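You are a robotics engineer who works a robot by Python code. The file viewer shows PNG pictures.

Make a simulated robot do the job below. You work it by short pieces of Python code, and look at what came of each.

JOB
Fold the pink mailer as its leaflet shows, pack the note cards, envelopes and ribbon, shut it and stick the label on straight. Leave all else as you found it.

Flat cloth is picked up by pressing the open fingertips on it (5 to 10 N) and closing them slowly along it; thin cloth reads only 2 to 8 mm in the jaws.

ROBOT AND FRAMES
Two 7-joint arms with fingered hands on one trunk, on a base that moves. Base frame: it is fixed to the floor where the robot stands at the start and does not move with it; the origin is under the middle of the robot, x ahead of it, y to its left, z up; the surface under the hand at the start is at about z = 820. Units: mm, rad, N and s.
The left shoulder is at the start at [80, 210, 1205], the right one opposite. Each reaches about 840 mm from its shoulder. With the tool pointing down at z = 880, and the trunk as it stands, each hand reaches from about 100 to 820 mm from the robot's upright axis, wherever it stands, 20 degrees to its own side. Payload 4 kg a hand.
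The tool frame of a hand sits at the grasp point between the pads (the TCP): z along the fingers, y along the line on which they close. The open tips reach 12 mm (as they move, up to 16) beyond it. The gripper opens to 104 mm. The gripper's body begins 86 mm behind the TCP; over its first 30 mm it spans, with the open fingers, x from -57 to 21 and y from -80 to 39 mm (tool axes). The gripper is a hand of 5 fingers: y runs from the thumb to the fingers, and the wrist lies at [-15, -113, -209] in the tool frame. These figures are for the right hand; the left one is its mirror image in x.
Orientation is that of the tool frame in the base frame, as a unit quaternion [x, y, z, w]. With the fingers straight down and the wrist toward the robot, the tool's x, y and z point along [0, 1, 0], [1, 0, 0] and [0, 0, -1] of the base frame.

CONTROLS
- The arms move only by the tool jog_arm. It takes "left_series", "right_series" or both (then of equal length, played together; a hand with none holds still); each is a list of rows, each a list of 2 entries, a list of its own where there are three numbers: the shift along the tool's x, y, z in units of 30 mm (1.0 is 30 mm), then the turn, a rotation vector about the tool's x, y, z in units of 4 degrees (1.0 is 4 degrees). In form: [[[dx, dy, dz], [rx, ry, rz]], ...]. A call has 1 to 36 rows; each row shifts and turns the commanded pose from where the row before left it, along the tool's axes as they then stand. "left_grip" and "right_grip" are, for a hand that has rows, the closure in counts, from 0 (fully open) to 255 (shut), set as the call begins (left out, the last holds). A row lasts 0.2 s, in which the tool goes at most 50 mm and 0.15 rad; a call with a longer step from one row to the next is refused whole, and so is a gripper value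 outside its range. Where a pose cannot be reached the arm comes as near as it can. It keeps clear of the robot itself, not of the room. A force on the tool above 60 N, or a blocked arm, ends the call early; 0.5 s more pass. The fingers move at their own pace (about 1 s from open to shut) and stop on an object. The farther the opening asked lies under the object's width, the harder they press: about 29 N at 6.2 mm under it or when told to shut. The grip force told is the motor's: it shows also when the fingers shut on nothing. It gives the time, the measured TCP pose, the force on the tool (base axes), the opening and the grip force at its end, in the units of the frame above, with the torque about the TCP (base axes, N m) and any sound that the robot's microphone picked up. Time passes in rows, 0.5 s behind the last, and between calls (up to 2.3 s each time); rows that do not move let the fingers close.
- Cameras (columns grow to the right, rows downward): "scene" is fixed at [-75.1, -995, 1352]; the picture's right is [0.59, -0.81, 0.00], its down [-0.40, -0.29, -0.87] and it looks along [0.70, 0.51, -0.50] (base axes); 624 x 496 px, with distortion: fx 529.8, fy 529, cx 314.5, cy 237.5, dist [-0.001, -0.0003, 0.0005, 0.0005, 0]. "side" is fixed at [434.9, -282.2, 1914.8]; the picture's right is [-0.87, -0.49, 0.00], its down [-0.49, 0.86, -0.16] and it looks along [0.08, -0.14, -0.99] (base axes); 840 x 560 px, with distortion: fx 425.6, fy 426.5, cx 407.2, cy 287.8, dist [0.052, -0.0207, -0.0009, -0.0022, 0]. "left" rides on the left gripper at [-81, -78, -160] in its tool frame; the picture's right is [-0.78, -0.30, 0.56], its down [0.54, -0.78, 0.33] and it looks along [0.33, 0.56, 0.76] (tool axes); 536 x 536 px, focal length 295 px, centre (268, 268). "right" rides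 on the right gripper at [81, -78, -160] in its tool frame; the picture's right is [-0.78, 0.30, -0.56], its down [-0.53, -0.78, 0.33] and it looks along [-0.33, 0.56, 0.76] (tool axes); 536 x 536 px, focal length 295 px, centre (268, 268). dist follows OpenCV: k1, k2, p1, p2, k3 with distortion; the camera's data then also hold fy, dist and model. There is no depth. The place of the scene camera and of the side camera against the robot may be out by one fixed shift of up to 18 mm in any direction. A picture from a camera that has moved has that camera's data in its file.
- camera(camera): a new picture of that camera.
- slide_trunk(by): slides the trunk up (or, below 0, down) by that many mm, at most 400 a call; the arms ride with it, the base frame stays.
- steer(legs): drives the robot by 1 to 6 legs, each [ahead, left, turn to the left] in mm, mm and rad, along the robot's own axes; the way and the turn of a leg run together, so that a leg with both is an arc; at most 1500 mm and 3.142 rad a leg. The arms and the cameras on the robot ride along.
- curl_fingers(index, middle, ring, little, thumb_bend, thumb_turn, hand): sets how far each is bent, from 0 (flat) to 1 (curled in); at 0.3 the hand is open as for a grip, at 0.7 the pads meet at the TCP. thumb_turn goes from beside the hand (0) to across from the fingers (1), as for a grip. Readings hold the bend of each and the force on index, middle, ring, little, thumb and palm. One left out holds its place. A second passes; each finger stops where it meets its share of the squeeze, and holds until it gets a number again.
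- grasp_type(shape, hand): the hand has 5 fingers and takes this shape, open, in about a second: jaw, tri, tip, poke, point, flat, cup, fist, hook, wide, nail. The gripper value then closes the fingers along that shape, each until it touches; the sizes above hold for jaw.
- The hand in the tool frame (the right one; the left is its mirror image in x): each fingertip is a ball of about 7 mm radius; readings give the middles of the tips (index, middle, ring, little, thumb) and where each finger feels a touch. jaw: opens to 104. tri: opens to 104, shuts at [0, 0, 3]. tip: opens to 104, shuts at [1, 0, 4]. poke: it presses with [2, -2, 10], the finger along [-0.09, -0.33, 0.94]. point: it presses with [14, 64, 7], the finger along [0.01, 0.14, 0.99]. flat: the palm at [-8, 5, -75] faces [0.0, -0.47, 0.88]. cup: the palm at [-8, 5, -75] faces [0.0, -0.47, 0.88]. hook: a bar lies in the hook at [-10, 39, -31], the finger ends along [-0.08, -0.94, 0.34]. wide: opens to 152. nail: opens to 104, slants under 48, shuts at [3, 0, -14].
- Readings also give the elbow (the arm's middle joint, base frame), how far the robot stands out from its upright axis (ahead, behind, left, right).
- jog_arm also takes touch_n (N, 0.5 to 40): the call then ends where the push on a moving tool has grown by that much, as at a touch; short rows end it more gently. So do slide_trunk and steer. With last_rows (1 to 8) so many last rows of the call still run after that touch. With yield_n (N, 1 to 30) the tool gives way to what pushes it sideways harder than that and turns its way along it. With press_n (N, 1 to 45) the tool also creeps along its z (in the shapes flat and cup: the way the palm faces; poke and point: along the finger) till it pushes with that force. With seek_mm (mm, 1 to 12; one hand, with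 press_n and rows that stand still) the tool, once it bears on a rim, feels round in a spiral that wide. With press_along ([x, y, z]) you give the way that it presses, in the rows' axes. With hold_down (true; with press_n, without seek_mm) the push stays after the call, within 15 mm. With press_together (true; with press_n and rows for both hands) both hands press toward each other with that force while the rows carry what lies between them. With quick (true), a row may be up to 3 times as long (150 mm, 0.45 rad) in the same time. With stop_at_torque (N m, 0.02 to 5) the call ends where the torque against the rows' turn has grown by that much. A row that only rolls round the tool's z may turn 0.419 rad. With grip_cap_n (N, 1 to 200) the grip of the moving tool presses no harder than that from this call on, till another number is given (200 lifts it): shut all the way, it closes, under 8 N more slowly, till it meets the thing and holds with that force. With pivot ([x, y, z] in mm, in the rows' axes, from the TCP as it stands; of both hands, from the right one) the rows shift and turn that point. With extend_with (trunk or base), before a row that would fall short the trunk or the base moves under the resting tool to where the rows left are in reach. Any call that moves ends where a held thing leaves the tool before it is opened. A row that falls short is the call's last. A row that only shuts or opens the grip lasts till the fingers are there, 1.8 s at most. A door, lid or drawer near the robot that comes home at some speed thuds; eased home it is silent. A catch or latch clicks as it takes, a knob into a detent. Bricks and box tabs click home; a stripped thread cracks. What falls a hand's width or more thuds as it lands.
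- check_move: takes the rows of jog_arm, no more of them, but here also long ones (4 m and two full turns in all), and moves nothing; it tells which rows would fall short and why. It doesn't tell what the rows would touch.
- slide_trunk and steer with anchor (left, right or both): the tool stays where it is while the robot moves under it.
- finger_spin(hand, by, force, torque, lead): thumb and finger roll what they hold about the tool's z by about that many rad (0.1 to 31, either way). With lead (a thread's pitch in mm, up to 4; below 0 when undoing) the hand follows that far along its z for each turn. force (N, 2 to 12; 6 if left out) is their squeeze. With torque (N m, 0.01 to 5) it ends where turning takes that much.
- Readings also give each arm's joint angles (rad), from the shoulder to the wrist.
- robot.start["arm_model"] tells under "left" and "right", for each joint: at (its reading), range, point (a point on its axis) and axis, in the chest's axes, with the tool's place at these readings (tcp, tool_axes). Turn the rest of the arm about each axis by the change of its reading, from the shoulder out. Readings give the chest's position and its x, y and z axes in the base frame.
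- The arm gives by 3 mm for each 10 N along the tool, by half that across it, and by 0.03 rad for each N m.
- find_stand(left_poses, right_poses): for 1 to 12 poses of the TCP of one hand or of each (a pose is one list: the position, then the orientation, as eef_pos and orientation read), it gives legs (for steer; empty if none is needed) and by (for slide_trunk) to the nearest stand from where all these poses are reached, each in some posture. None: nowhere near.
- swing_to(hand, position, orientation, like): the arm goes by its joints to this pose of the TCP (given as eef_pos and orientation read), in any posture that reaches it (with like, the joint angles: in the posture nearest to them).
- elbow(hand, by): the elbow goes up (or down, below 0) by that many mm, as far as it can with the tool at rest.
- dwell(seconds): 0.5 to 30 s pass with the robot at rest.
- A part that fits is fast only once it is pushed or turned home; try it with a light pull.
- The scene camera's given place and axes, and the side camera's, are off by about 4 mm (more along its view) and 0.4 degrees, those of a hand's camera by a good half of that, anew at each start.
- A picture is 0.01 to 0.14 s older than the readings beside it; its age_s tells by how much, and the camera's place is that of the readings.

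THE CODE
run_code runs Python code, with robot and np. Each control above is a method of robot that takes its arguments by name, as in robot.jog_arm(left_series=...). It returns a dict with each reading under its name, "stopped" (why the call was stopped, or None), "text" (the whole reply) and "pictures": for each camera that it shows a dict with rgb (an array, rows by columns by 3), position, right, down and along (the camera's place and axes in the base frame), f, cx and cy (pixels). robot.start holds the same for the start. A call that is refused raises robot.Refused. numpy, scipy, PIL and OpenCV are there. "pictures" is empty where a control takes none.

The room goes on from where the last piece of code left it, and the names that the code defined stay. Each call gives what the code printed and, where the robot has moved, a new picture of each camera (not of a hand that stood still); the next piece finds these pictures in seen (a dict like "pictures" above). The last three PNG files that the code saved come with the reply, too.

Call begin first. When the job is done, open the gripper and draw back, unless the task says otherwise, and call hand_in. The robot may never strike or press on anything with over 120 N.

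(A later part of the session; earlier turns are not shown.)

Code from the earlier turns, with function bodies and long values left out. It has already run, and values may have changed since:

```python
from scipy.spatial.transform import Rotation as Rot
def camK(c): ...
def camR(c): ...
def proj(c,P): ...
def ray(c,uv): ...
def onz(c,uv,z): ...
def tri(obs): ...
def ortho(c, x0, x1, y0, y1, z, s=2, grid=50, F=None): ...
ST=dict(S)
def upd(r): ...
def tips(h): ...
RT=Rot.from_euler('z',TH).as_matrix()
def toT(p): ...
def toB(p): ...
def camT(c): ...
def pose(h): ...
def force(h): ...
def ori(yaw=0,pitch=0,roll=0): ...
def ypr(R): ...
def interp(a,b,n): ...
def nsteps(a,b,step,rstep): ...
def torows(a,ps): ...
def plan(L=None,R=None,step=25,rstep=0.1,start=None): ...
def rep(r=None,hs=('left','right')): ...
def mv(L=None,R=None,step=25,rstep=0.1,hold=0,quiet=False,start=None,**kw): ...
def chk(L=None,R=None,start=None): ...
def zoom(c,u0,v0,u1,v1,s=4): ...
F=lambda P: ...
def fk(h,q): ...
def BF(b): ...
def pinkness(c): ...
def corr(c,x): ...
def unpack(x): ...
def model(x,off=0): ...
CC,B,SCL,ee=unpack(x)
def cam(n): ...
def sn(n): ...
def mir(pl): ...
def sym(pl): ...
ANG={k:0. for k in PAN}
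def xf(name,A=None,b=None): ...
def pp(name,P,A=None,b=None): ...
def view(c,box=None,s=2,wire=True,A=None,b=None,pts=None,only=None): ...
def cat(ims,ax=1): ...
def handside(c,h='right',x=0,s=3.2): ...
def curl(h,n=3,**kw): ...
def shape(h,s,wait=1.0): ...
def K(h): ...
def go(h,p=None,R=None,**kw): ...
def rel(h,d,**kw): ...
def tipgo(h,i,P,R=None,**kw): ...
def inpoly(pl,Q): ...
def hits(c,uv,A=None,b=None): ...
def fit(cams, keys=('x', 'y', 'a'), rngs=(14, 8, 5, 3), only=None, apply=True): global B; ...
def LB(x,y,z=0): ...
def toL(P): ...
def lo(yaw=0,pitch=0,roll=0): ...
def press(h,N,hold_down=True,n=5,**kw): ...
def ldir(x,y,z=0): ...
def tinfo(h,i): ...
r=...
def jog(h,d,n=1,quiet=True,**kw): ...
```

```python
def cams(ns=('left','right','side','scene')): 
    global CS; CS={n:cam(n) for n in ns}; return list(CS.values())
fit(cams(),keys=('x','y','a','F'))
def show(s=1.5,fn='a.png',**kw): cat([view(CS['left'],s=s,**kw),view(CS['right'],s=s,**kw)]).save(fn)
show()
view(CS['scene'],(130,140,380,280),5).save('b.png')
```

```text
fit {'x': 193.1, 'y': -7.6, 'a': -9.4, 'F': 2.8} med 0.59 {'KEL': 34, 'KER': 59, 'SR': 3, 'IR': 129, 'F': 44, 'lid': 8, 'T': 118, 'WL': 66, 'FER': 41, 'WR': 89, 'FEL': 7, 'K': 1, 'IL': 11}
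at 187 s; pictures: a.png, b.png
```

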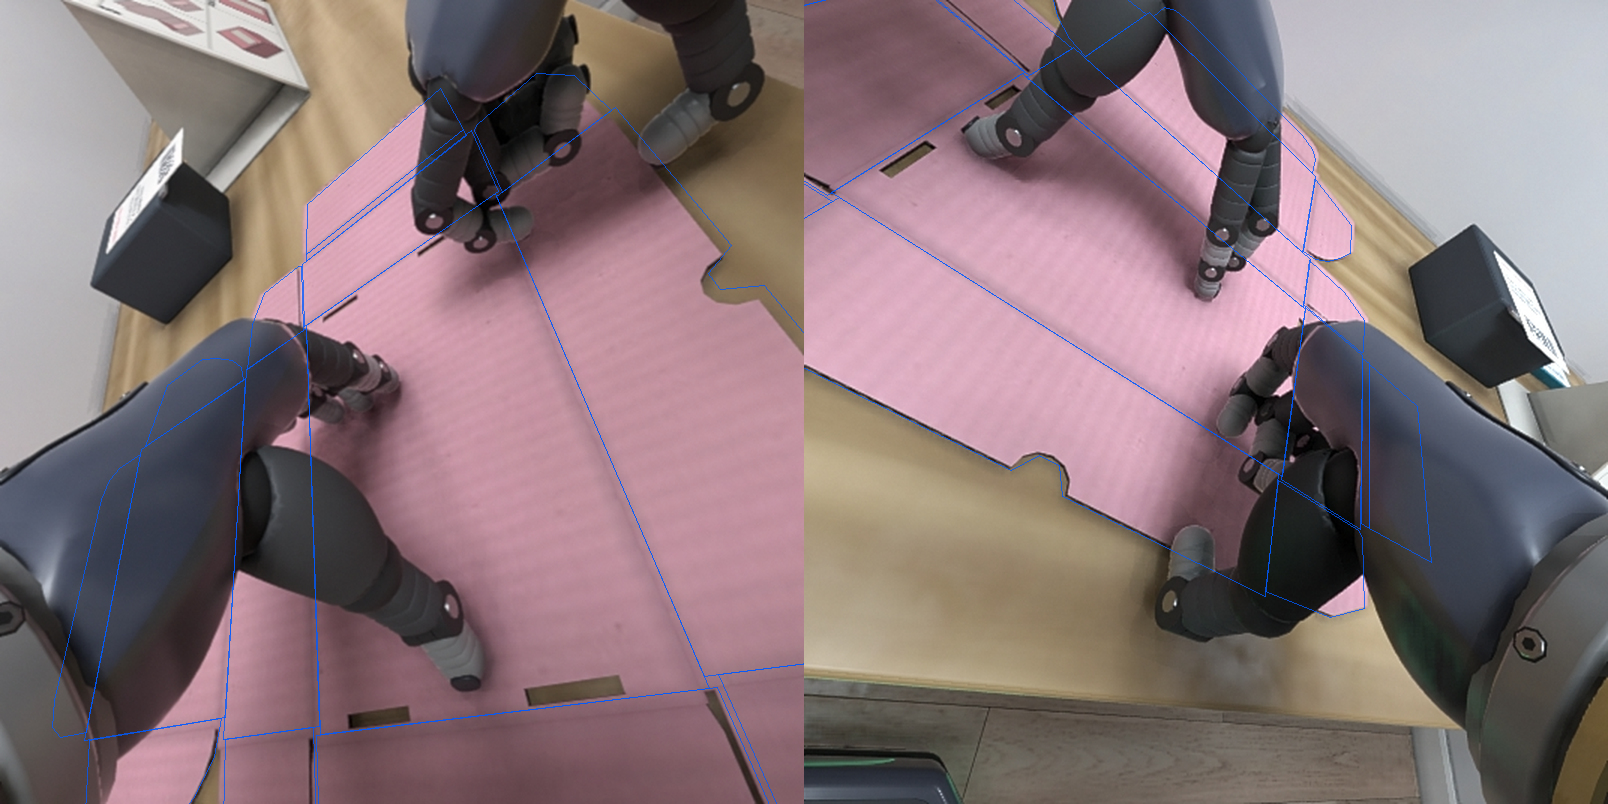

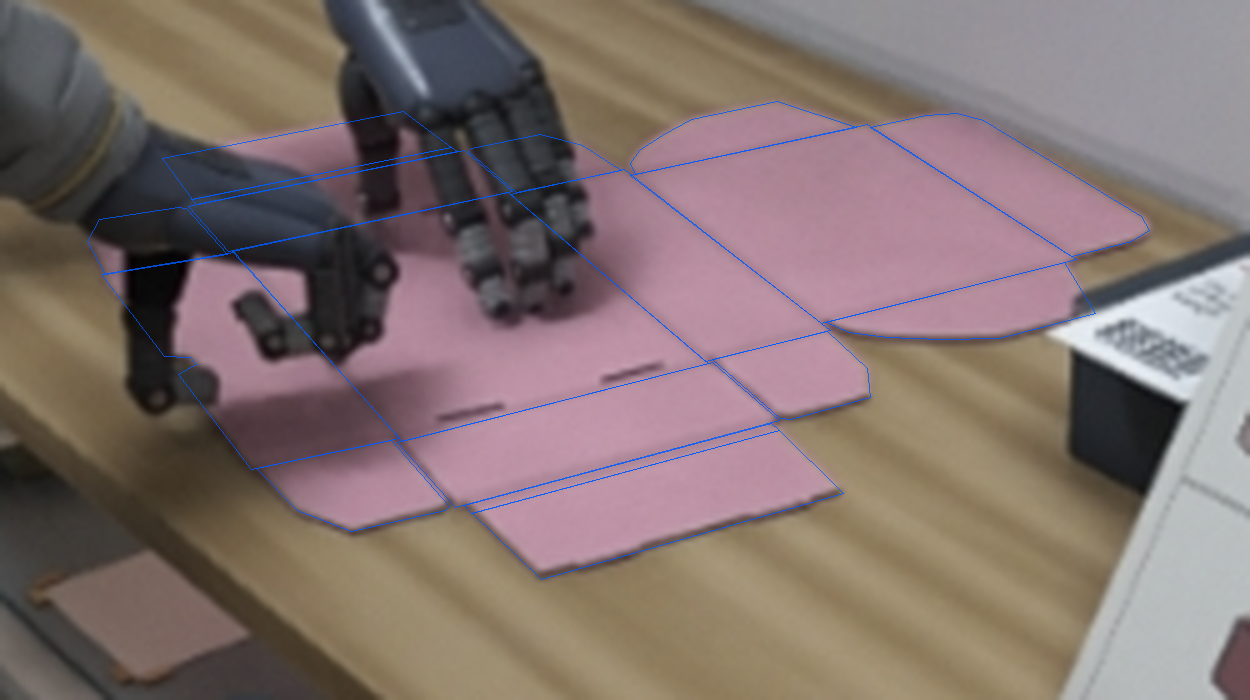

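```python
ANG['F']=0
mv(L=(pose('left')[0]+[0,0,60],None),R=(pose('right')[0]+[0,0,60],None),quiet=True)
upd(robot.grasp_type(shape='poke',hand='left'));shape('right','poke',1.5)
def tp(h,i,P,R): return (np.array(P,float)-R@np.array(ST[h+'_fingertips'][i]),R)
mv(L=tp('left',0,LB(146,143,50),ori(-10,10)),R=tp('right',0,LB(146,-143,50),ori(0,10)))
fit(cams())
mv(L=tp('left',0,LB(146,143,18),ori(-10,10)),R=tp('right',0,LB(146,-143,18),ori(0,10)),quiet=True)
tinfo('left',0);tinfo('right',0)
for h in('left','right'):
    jog(h,[0,0,-14],10,touch_n=2);tinfo(h,0)
cams(('left','right'));show()
```

```text
left p [359.7 113.2  53.6] ypr [-10.  10.   0.] F [-0.3 -0.6  0.3] w 0.2 ff [0.0, 0.0, 0.0, 0.0, 0.0, 0.1]
  right p [ 312.8 -174.7   52.6] ypr [-0.5 10.  -0.2] F [-0.8  0.8  0.4] w 0.0 ff [0.0, 0.0, 0.0, 0.1, 0.0, 0.0]
   ["left joints allow a turn about the tool's z of: [1.047, -1.222]", "right joints allow a turn about the tool's z of: [1.745, -1.571]"]
fit {'x': 193.1, 'y': -7.0, 'a': -9.5} med 0.65 {'lid': 10, 'T': 186, 'KEL': 13, 'IL': 20, 'WL': 51, 'KER': 34, 'SR': 2, 'IR': 49, 'WR': 60, 'F': 75, 'FEL': 10, 'FER': 39}
   left tip [147.3 143.6  18.2] touch None F [ 0.3 -0.4 -0.7] ff [0.0, 0.0, 0.0, 0.1, 0.0, 0.1]
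   right tip [ 145.5 -143.7   18.8] touch None F [-0.6  0.3  0.3] ff [0.0, 0.0, 0.0, 0.0, 0.1, 0.1]
  left p [361.7 110.4   9.8] ypr [-10.  10.   0.] F [ 0.3 -0.7  0.4] w 0.2 ff [0.5, 0.0, 0.1, 0.0, 0.1, 0.0]
  STOPPED: stopped in row 10 (left hand): the force on the tool changed by as much as was asked; the commanded pose now lies on the row's line, as far along as the tool got
   ["left joints allow a turn about the tool's z of: [0.873, -1.222]", "stopped in row 10 (left hand): the force on the tool changed by as much as was asked; the commanded pose now lies on the row's line, as far along as the tool got"]
   left tip [147.9 141.7   6.6] touch [152.3 138.3  -0.4] F [ 0.4 -0.6  0.4] ff [0.5, 0.0, 0.1, 0.0, 0.1, 0.0]
  right p [ 311.2 -174.3   10.3] ypr [ 0.1  9.8 -0.3] F [ 1.1 -0.6  1.3] w 0.0 ff [0.4, 0.0, 0.0, 0.0, 0.1, 0.1]
  STOPPED: stopped in row 10 (right hand): the force on the tool changed by as much as was asked; the commanded pose now lies on the row's line, as far along as the tool got
   ["right joints allow a turn about the tool's z of: [1.571, -1.396]", "stopped in row 10 (right hand): the force on the tool changed by as much as was asked; the commanded pose now lies on the row's line, as far along as the tool got"]
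   right tip [ 145.5 -143.7    7.5] touch [ 148.9 -140.     0.1] F [ 1.1 -0.4  1.3] ff [0.4, 0.0, 0.0, 0.0, 0.1, 0.1]
at 202 s; pictures: scene, right, left, side, a.png
```

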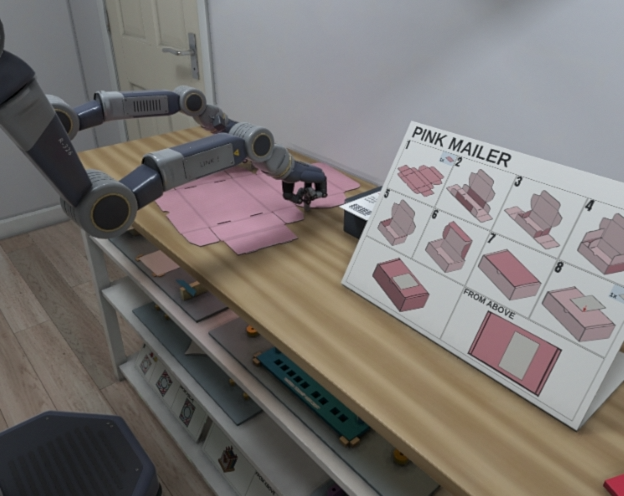

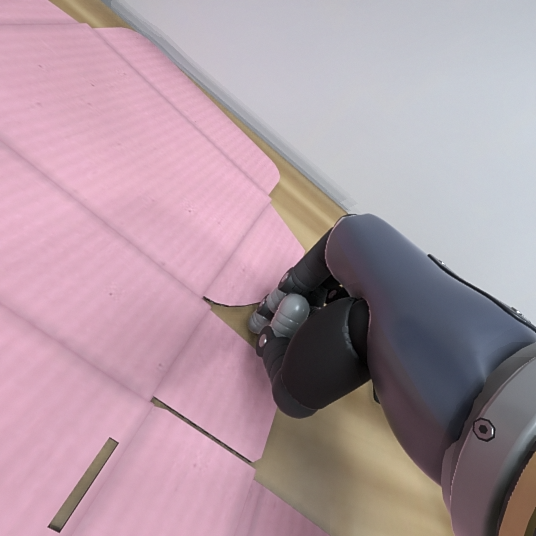

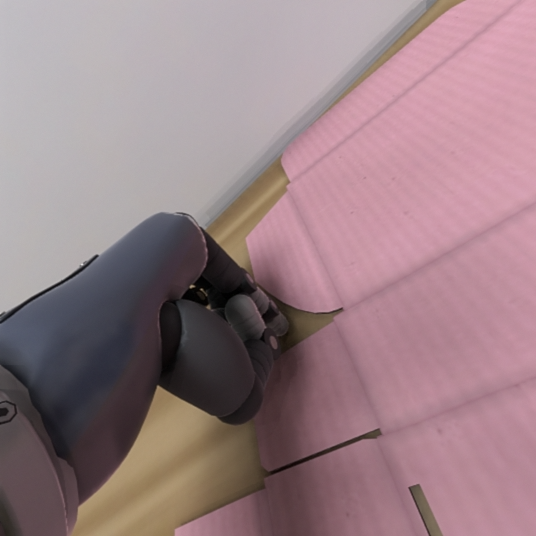

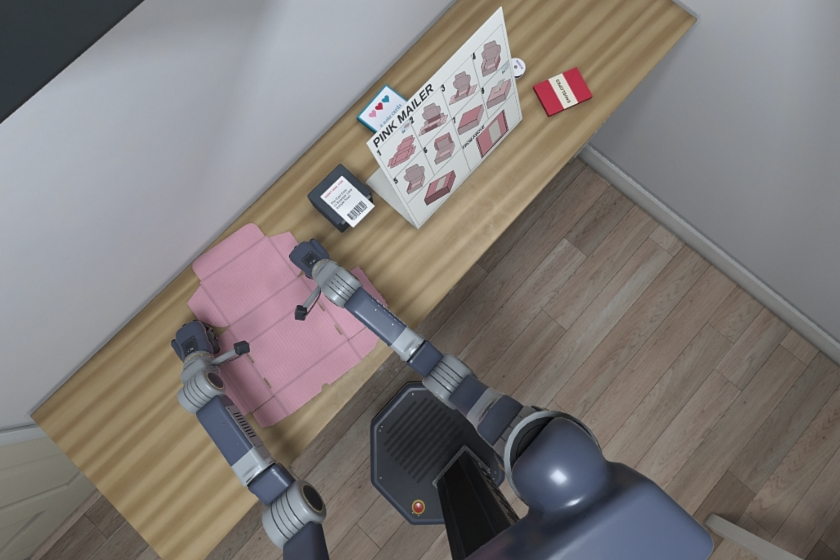

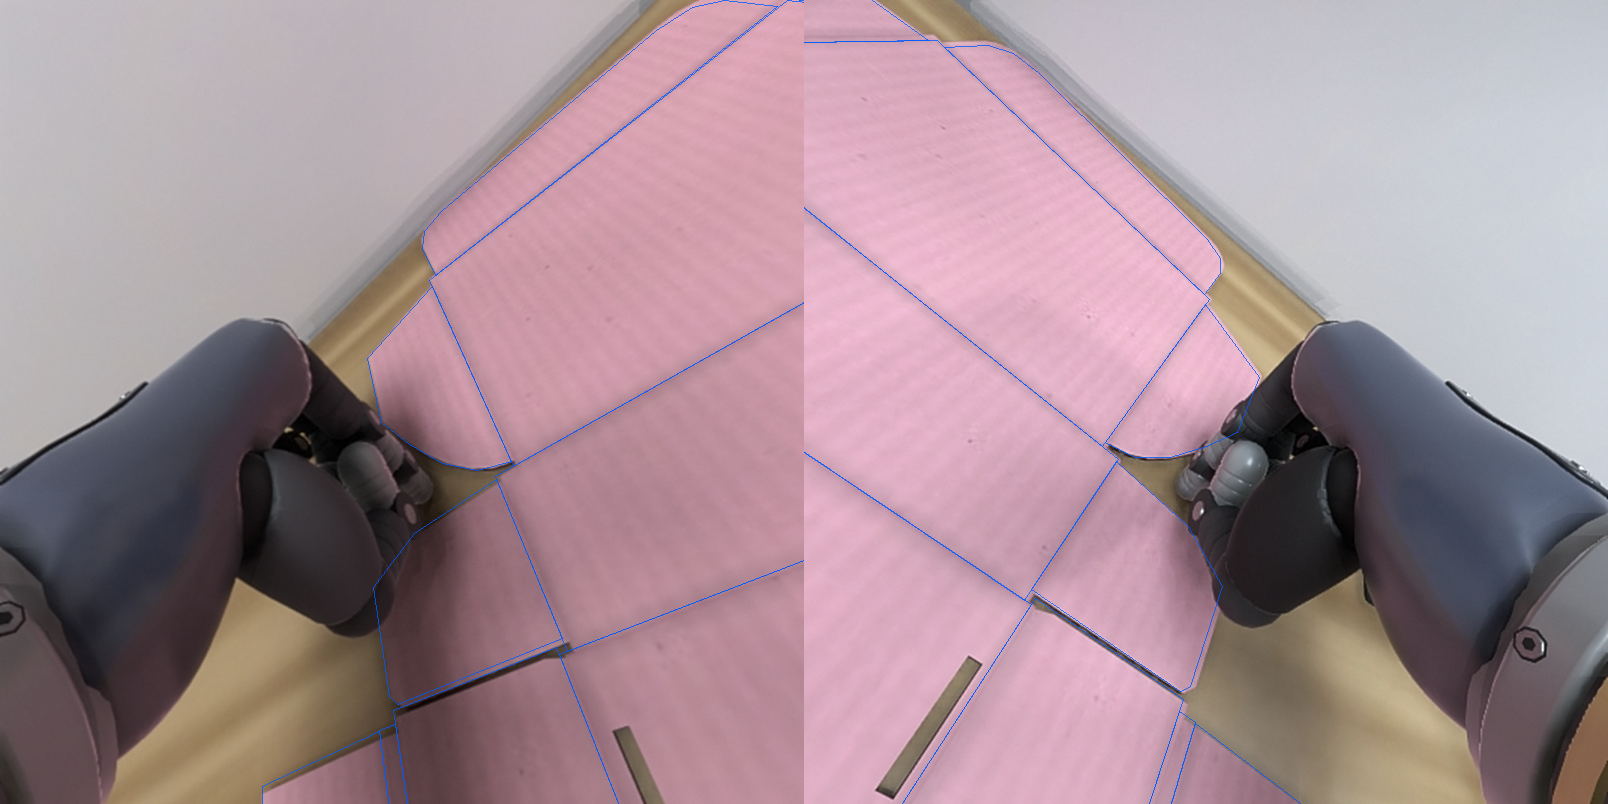

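```python
tb=[108,10,0]
Lw=[];Rw=[]
for k in np.linspace(0,1,5):
    b=np.array(B)*(1-k)+np.array(tb)*k
    Lw.append(tp('left',0,BF(b)([137.5,142,7.2]),pose('left')[1]));Rw.append(tp('right',0,BF(b)([137.5,-143,7.6]),pose('right')[1]))
mv(L=Lw,R=Rw,step=4,press_n=1.2)
B=tb;tinfo('left',0);tinfo('right',0)
mv(L=(pose('left')[0]+[5,0,50],None),R=(pose('right')[0]+[5,0,50],None),quiet=True,hold=2)
fit(cams(),rngs=(25,14,8,5,3));show()
```

```text
left p [245.3 156.2   9.9] ypr [-10.  10.   0.] F [-0.1  0.1  0.9] w 0.2 ff [1.1, 0.1, 0.0, 0.0, 0.0, 0.1]
  right p [ 245.7 -134.5   10.7] ypr [ 0.1  9.8 -0.3] F [-0.2 -0.5 -1.3] w 0.0 ff [0.3, 0.0, 0.0, 0.0, 0.0, 0.0]
   ["left joints allow a turn about the tool's z of: [2.094, -2.443]", "right joints allow a turn about the tool's z of: [2.094, -2.269]"]
   left tip [139.  143.5   7.7] touch [143.2 140.1  -0.4] F [-0.1  0.1  0.9] ff [1.1, 0.1, 0.0, 0.0, 0.0, 0.1]
   right tip [ 136.9 -142.2    8.8] touch [ 143.3 -139.9    0.5] F [-0.2 -0.5 -1.3] ff [0.3, 0.0, 0.0, 0.0, 0.0, 0.0]
fit {'x': 109.3, 'y': 2.9, 'a': -0.0} med 0.55 {'T': 179, 'KEL': 16, 'IL': 25, 'WL': 60, 'WR': 83, 'lid': 6, 'KER': 30, 'SR': 2, 'IR': 87, 'FEL': 8, 'F': 11, 'K': 1, 'FER': 6}
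at 211 s; pictures: scene, right, left, side, a.png
```

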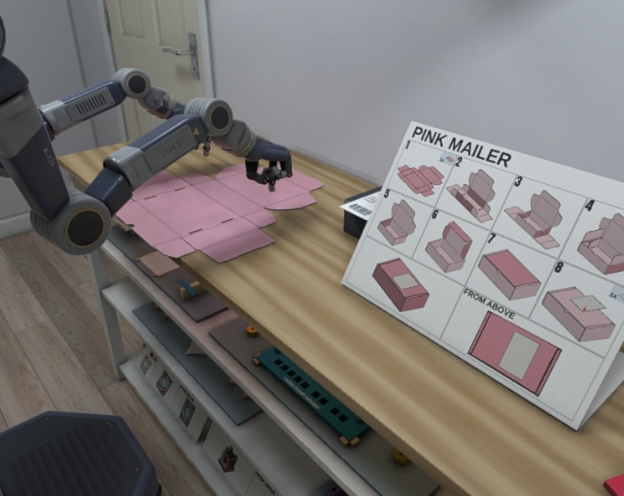

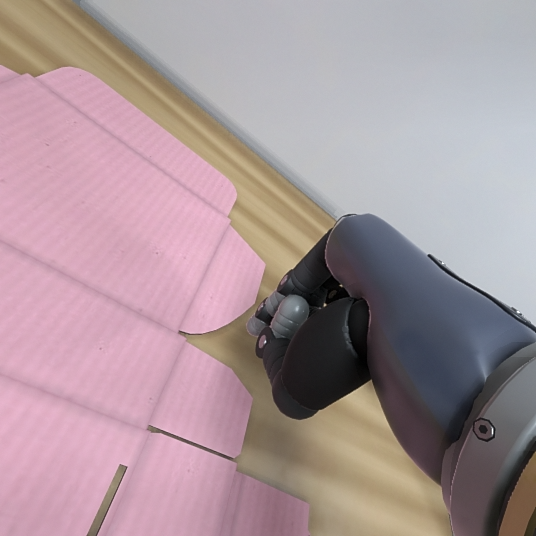

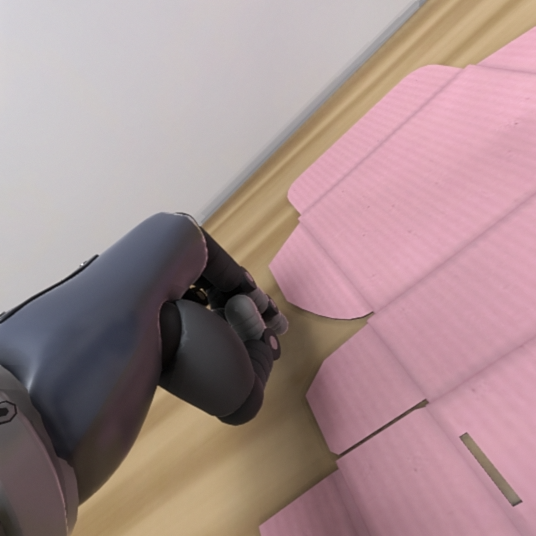

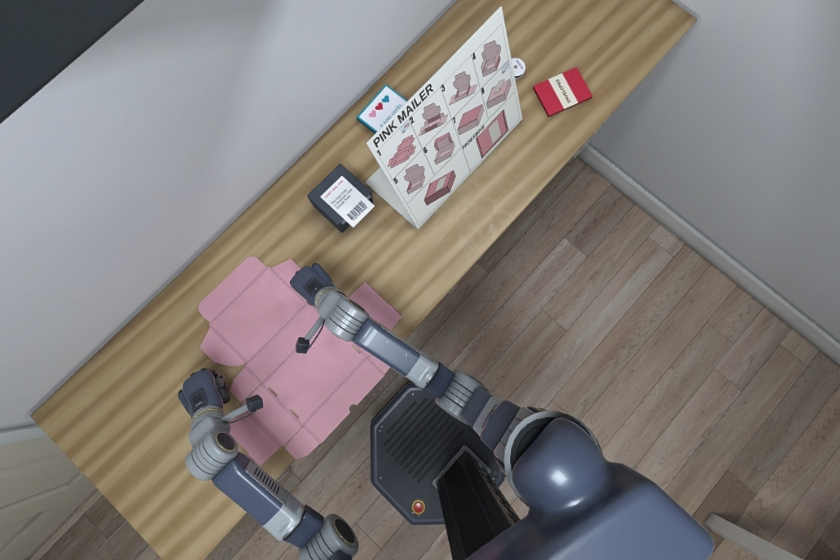

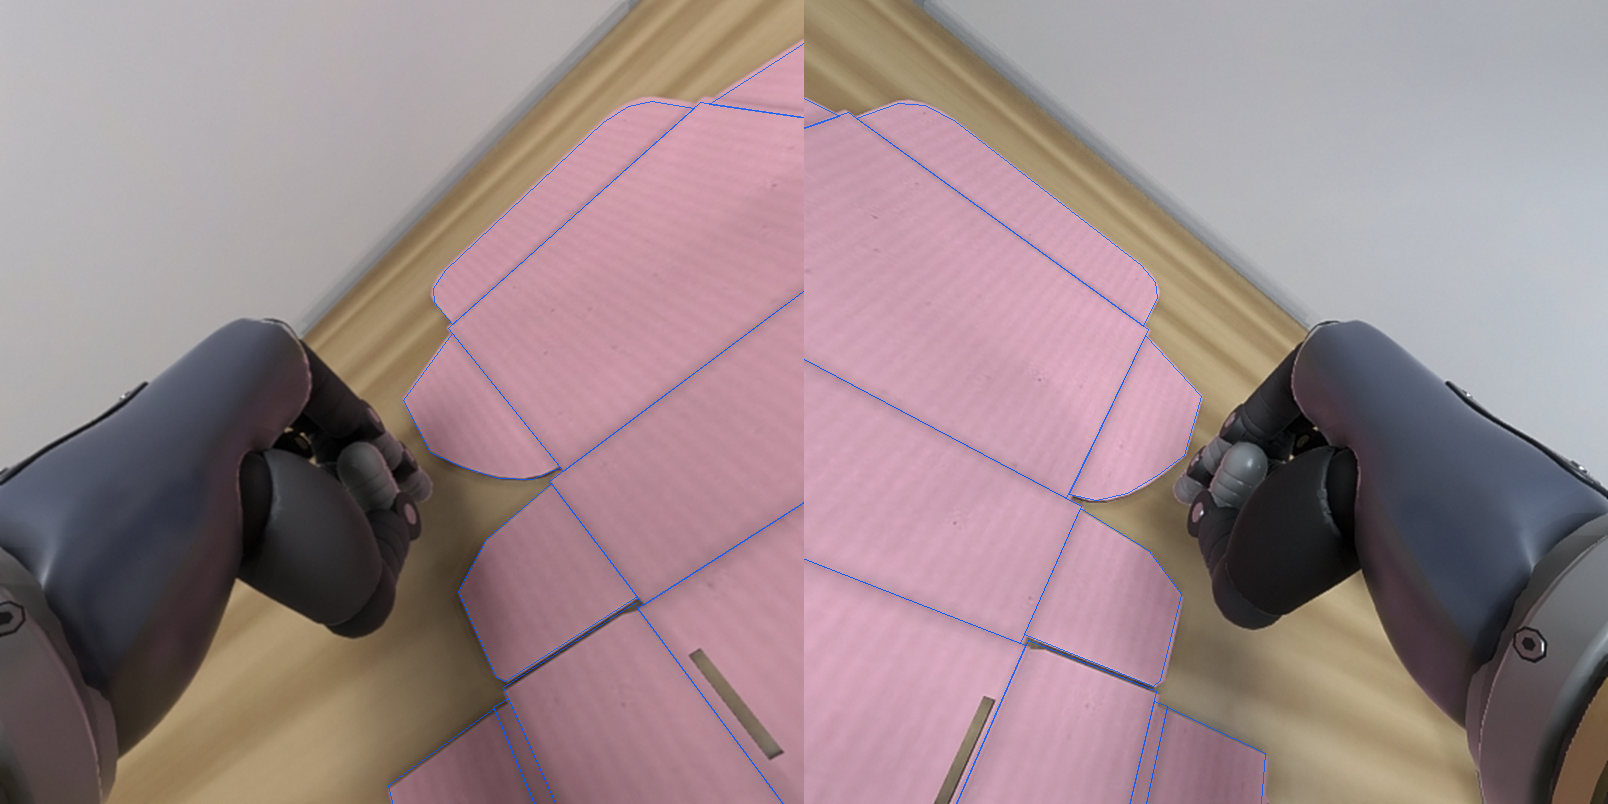

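```python
mv(L=([150,150,90],ori(-40,5)),R=([60,-150,90],ori(10,15)),quiet=True)
upd(robot.grasp_type(shape='jaw',hand='left'));shape('right','nail');go('right',hold=6,right_grip=150,quiet=True)
go('left',LB(0,42,22),lo(-80,0.5))
jog('left',[0,0,-15],10,touch_n=4,quiet=True)
press('left',18);print(toL(tips('left')))
Rr=lo(15,25)
w=[tp('right',4,[-55,-62,40],Rr),tp('right',4,[-50,-62,-11],Rr)]
chk(R=w)
mv(R=w);tinfo('right',4);print(toL(tips('right')))
```

```text
left p [108.9  44.9  22.5] ypr [-80.    0.4  -0.2] F [ 0.9  1.1 -1.2] w 103.2 ff [0.0, 0.0, 0.0, 0.0, 0.0, 0.0]
   ["left joints allow a turn about the tool's z of: [2.443, -4.189]"]
  left p [109.7  44.9  14.1] ypr [-80.1   0.7  -0.1] F [-0.8  0.4  2.7] w 103.2 ff [0.0, 1.5, 0.1, 0.1, 0.0, 0.1]
  STOPPED: stopped in row 9 (left hand): the force on the tool changed by as much as was asked; the commanded pose now lies on the row's line, as far along as the tool got
   ["left joints allow a turn about the tool's z of: [2.269, -4.189]", "stopped in row 9 (left hand): the force on the tool changed by as much as was asked; the commanded pose now lies on the row's line, as far along as the tool got"]
  left p [110.6  43.6  12.3] ypr [-79.9   2.3   0.5] F [-3.3  3.5 18.4] w 97.4 ff [0.0, 14.2, 0.0, 0.0, 4.9, 0.0]
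   ["left joints allow a turn about the tool's z of: [2.269, -4.189]"]
[[  5.74 -18.25  11.78]
 [ 22.19 -14.13  10.49]
 [ 38.09 -12.41  15.18]
 [ 53.38  -7.47  34.16]
 [ -9.47 100.42   9.08]]
every row is in reach
right fingertips at the last pose, as now bent (base frame): [[498.0, -172.0, 833.0], [455.0, -183.0, 849.0], [449.0, -199.0, 855.0], [446.0, -210.0, 861.0], [446.0, -173.0, 809.0]]
  right p [-15.5 -55.4 -11.2] ypr [14.8 24.7  0.2] F [ 0.5  0.7 -0.8] w 41.9 ff [0.1, 0.0, 0.0, 0.1, 0.0, 0.1]
   ["right joints allow a turn about the tool's z of: [0.0, -1.222]"]
   right tip [-157.2  -64.8  -10.3] touch None F [ 0.5  0.7 -0.8] ff [0.1, 0.0, 0.0, 0.1, 0.0, 0.1]
[[-106.08  -52.26   12.92]
 [-144.67  -72.95   30.36]
 [-146.48  -90.32   35.93]
 [-147.43 -101.35   41.22]
 [-157.18  -64.79  -10.32]]
at 229 s; pictures: scene, right, left, side
```

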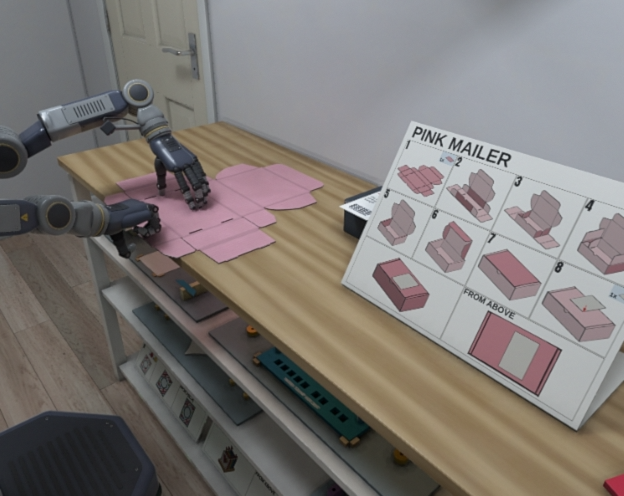

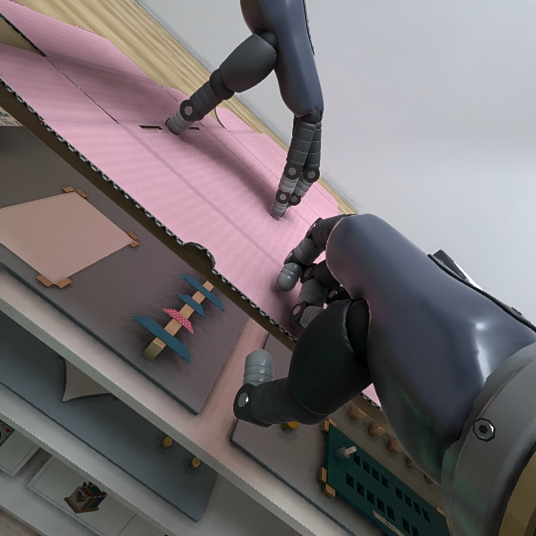

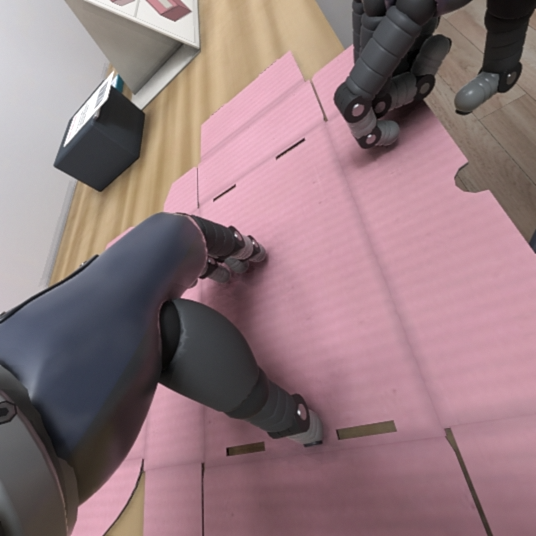

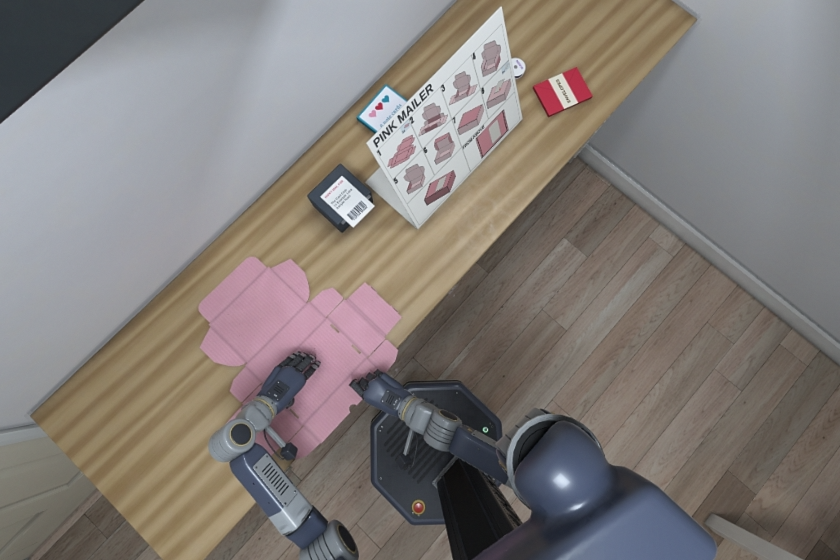

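```python
def lf(h): return force(h)@Rot.from_euler('z',B[2],degrees=True).as_matrix()
def fpt(th,r=53,y=-76): return pp('F',[-72-r,y,-8.5],{'F':th})
mv(R=[tp('right',4,LB(-157,-76,-10),Rr),tp('right',4,LB(-125,-76,-10),Rr)],step=6,touch_n=4,quiet=True);tinfo('right',4)
for th in [0,3,6,10,15,22,30,40,50,60]:
    mv(R=tp('right',4,fpt(th),Rr),step=3,hold=3,quiet=True)
    print(th,toL(tips('right')[4]).round(1),np.array(ST['right_mean force'])@RT,ST['right_finger forces'][4],'L',lf('left').round(1))
ANG['F']=58
fit(cams(),keys=('x','y','a','F'));show()
```

```text
right tip [-123.6  -74.5  -10.8] touch None F [ 0.2  0.  -0.7] ff [0.0, 0.1, 0.1, 0.0, 0.0, 0.0]
0 [-126.8  -78.6   -5.8] [ 0.01  0.   -0.38] 0.4 L [-1.5  1.6 17.1]
3 [-123.2  -76.    -4.5] [-0.32 -0.23 -1.28] 1.1 L [-0.8  3.3 18.8]
6 [-124.2  -75.2   -1.6] [ 0.52 -0.15 -1.95] 2.0 L [-1.6  1.1 18.4]
10 [-126.   -76.9    1.7] [ 0.79  0.64 -2.49] 2.3 L [-0.6  2.  18.8]
15 [-125.4  -74.6    5.2] [ 0.41 -1.42 -4.66] 3.9 L [-1.   1.7 18.7]
22 [-125.3  -75.    13.8] [ 0.65 -0.8  -5.4 ] 4.9 L [-1.7  2.  18.3]
30 [-123.7  -76.5   22. ] [-0.03  0.08 -5.78] 4.8 L [-0.7  1.6 18.6]
40 [-118.2  -78.7   27.6] [-2.78 -1.14 -4.58] 4.6 L [ 0.1  1.6 17.5]
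50 [-110.   -74.7   38. ] [-2.52 -1.59 -4.16] 4.3 L [ 0.2  2.1 17.7]
60 [-106.1  -73.8   43.4] [-2.35 -0.4  -4.6 ] 4.5 L [-0.2  0.3 17.8]
fit {'x': 110.9, 'y': 2.5, 'a': 0.6, 'F': 57.2} med 0.79 {'F': 52, 'KEL': 37, 'WL': 86, 'FER': 12, 'KER': 49, 'SR': 2, 'IR': 122, 'WR': 71, 'T': 124, 'IL': 10, 'lid': 8, 'FEL': 2, 'SL': 1, 'K': 1}
at 250 s; pictures: scene, right, left, side, a.png
```

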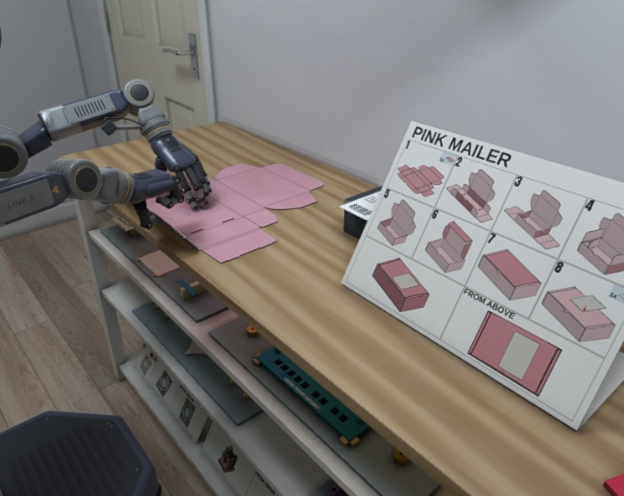

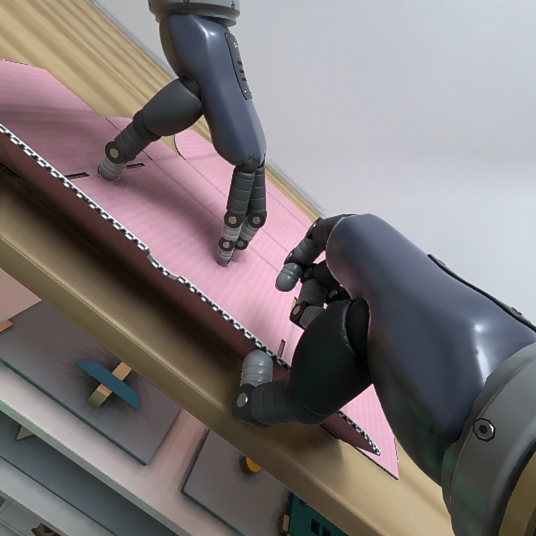

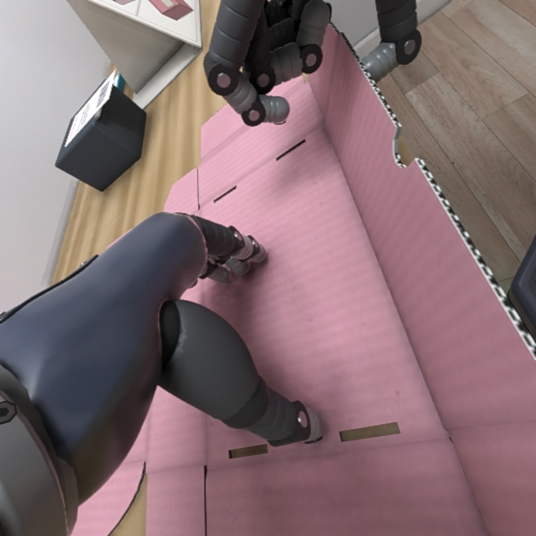

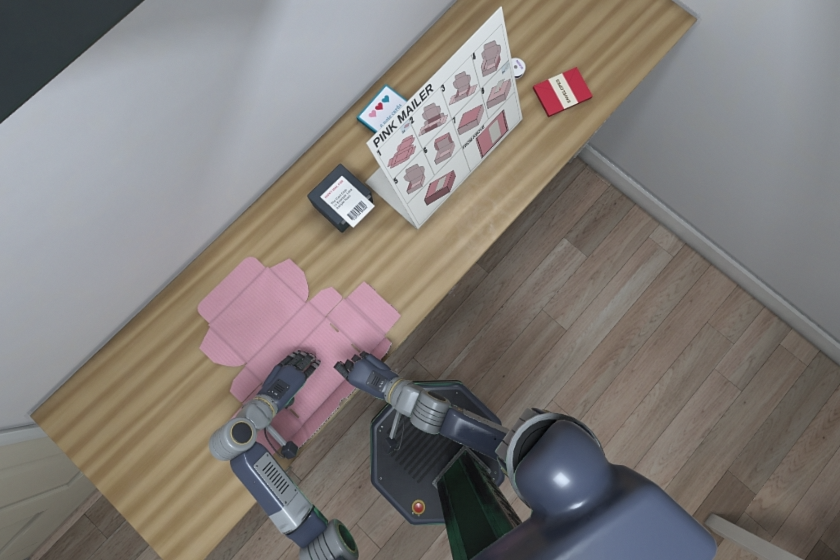

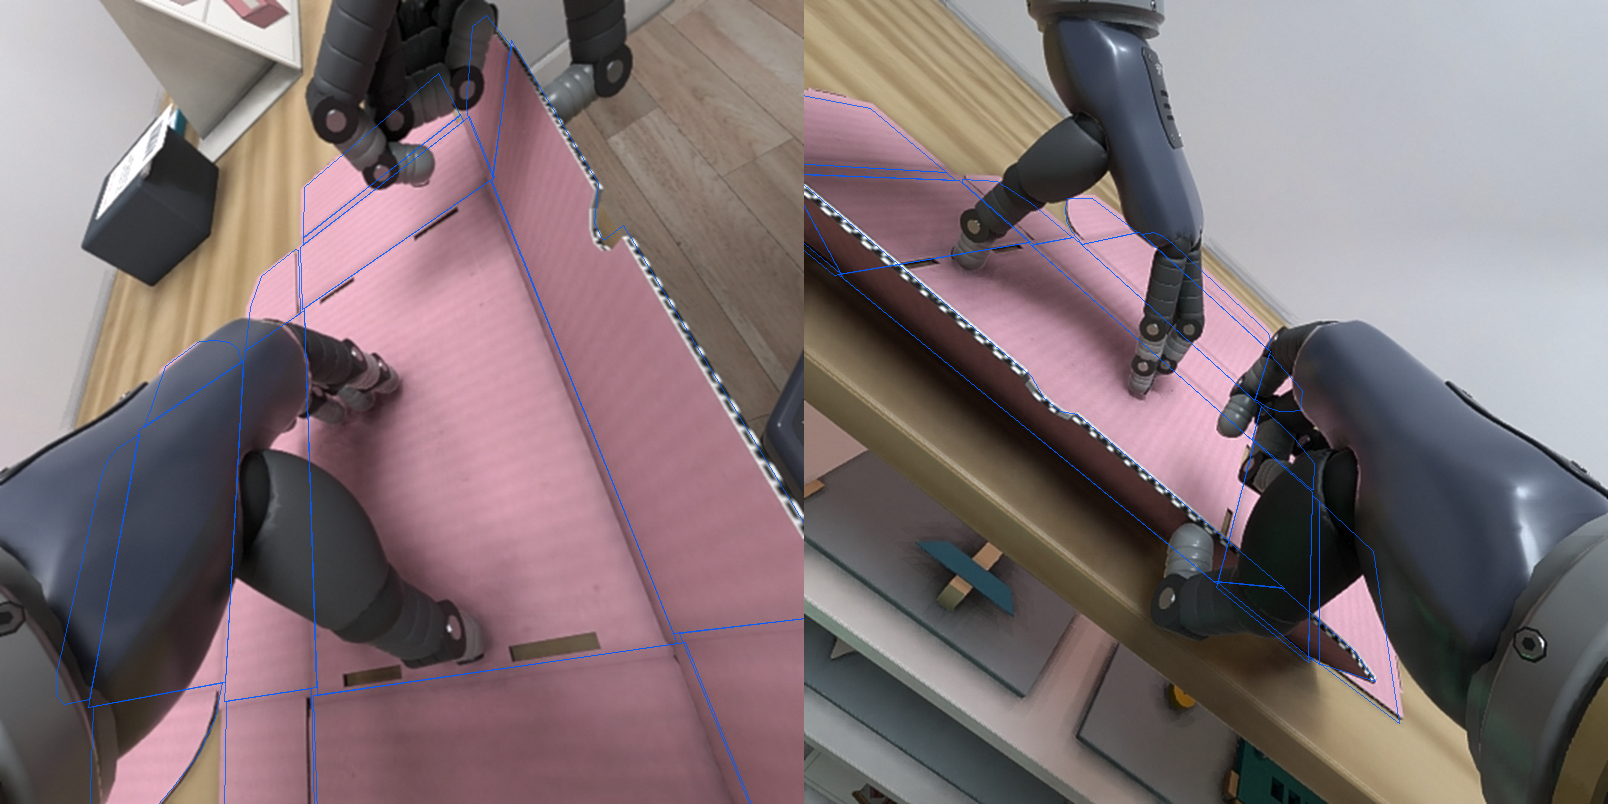

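```python
CMD={'left':None,'right':None}
def mv(L=None,R=None,step=25,rstep=0.1,hold=0,quiet=False,fresh=False,**kw):
    start={}
    for h,w in(('left',L),('right',R)):
        if w is not None and CMD[h] is not None and not fresh:
            if np.linalg.norm(CMD[h][0]-pose(h)[0])<9 and Rot.from_matrix(CMD[h][1].T@pose(h)[1]).magnitude()<0.08: start[h]=CMD[h]
            else: print('  (cmd reset',h,(CMD[h][0]-pose(h)[0]).round(1),')')
    rows,end=plan(L,R,step,rstep,start)
    for h in rows: rows[h]+=[[[0,0,0],[0,0,0]]]*hold
    n=len(next(iter(rows.values())));short=False
    for i in range(0,n,36):
        r=upd(robot.jog_arm(**{h+'_series':rows[h][i:i+36] for h in rows},**kw))
        short='out of reach' in r['text'] or 'short by' in r['text']
        if r['stopped'] or short: break
    for h in rows: CMD[h]=None if (r['stopped'] or short or 'press_n' in kw or 'yield_n' in kw) else end[h]
    if not quiet or r['stopped'] or short: rep(r,tuple(rows))
    return r
def rep(r=None,hs=('left','right')):
    for h in hs:
        p,R=pose(h); print(' ',h,'p',p.round(1),'ypr',ypr(R).round(1),'F',force(h).round(1),'w',ST[h+'_gripper_width'],'ff',ST[h+'_finger forces'])
    if r is not None:
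        if r['stopped']: print('  STOPPED:',r['stopped'][:90])
        ex=[l for l in r['text'].split('\n') if not(l.startswith(('left_','right_','t:','trunk travel','robot x','stands out','chest ','stopped in')) or 'joints allow' in l)]
        if ex: print('  ',ex)
def cur(h): return CMD[h] if CMD[h] is not None else pose(h)
def rel(h,d,**kw): return mv(**{K(h):(cur(h)[0]+np.array(d,float),None)},**kw)
def jog(h,d,n=1,quiet=True,**kw): return rel(h,d,step=max(np.linalg.norm(d)/n,1e-3)*1.001,quiet=quiet,**kw)
def mf(h): return (np.array(ST[h+'_mean force'])@RT@Rot.from_euler('z',B[2],degrees=True).as_matrix()).round(1)
def angF(h='right',i=4):
    t=toL(tips(h)[i]);d=np.array([-(t[0]+72),t[2]-1.5]);return np.degrees(np.arctan2(d[1],d[0])+np.arcsin(8.5/np.linalg.norm(d)))
for th in [70,80,90,100,108]:
    mv(R=tp('right',4,fpt(th,51),Rr),step=3,hold=3,quiet=True)
    print(th,round(angF(),1),mf('right'),ST['right_finger forces'][4],'L',lf('left').round(1))
ANG['F']=105;fit(cams(),keys=('x','y','a','F'));show(fn='b.png')
for th in [100,92,85,78,70]:
    mv(R=tp('right',4,fpt(th,51),Rr),step=3,hold=3,quiet=True)
    print(th,round(angF(),1),mf('right'),ST['right_finger forces'][4],'L',lf('left').round(1))
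ANG['F']=85;fit(cams(),keys=('x','y','a','F'));show()
```

```text
70 69.5 [-4.1  1.8 -0.5] 4.2 L [ 2.6  0.3 18.2]
80 75.0 [-4.2  1.  -1.5] 4.4 L [ 1.8 -0.4 17. ]
90 87.1 [-4.5 -1.3 -1.8] 4.4 L [ 2.6  0.1 17.4]
100 99.5 [-4.2 -0.9 -1.3] 4.2 L [ 1.7 -0.7 17.7]
108 103.7 [-4.3  0.8 -0.7] 3.9 L [ 1.6 -0.2 17.8]
fit {'x': 111.8, 'y': 2.2, 'a': 1.0, 'F': 108.3} med 0.62 {'base': 107, 'FEL': 3, 'WL': 89, 'FER': 13, 'KER': 42, 'IR': 140, 'F': 93, 'K': 2, 'T': 133, 'KEL': 31, 'SL': 3, 'IL': 10, 'SR': 7, 'WR': 62, 'lid': 8}
100 100.4 [-2.   0.   0.9] 1.9 L [ 0.  -1.  17.5]
92 90.1 [-1.3  0.4  0.5] 1.1 L [ 1.3 -0.7 17.4]
85 84.2 [-0.7 -0.1 -0.1] 0.4 L [ 0.2  0.5 16.7]
78 76.1 [ 0.1 -0.   0.1] 0.0 L [ 1.8 -0.2 17.7]
70 67.9 [-0.2 -0.2 -0. ] 0.1 L [ 1.2 -1.2 17.2]
fit {'x': 111.5, 'y': 2.2, 'a': 1.0, 'F': 80.6} med 0.66 {'F': 50, 'FEL': 3, 'KEL': 42, 'WL': 87, 'KER': 49, 'IR': 128, 'WR': 72, 'T': 127, 'SL': 2, 'IL': 14, 'lid': 7, 'FER': 10, 'SR': 3, 'K': 1}
at 274 s; pictures: scene, right, side, b.png, a.png
```

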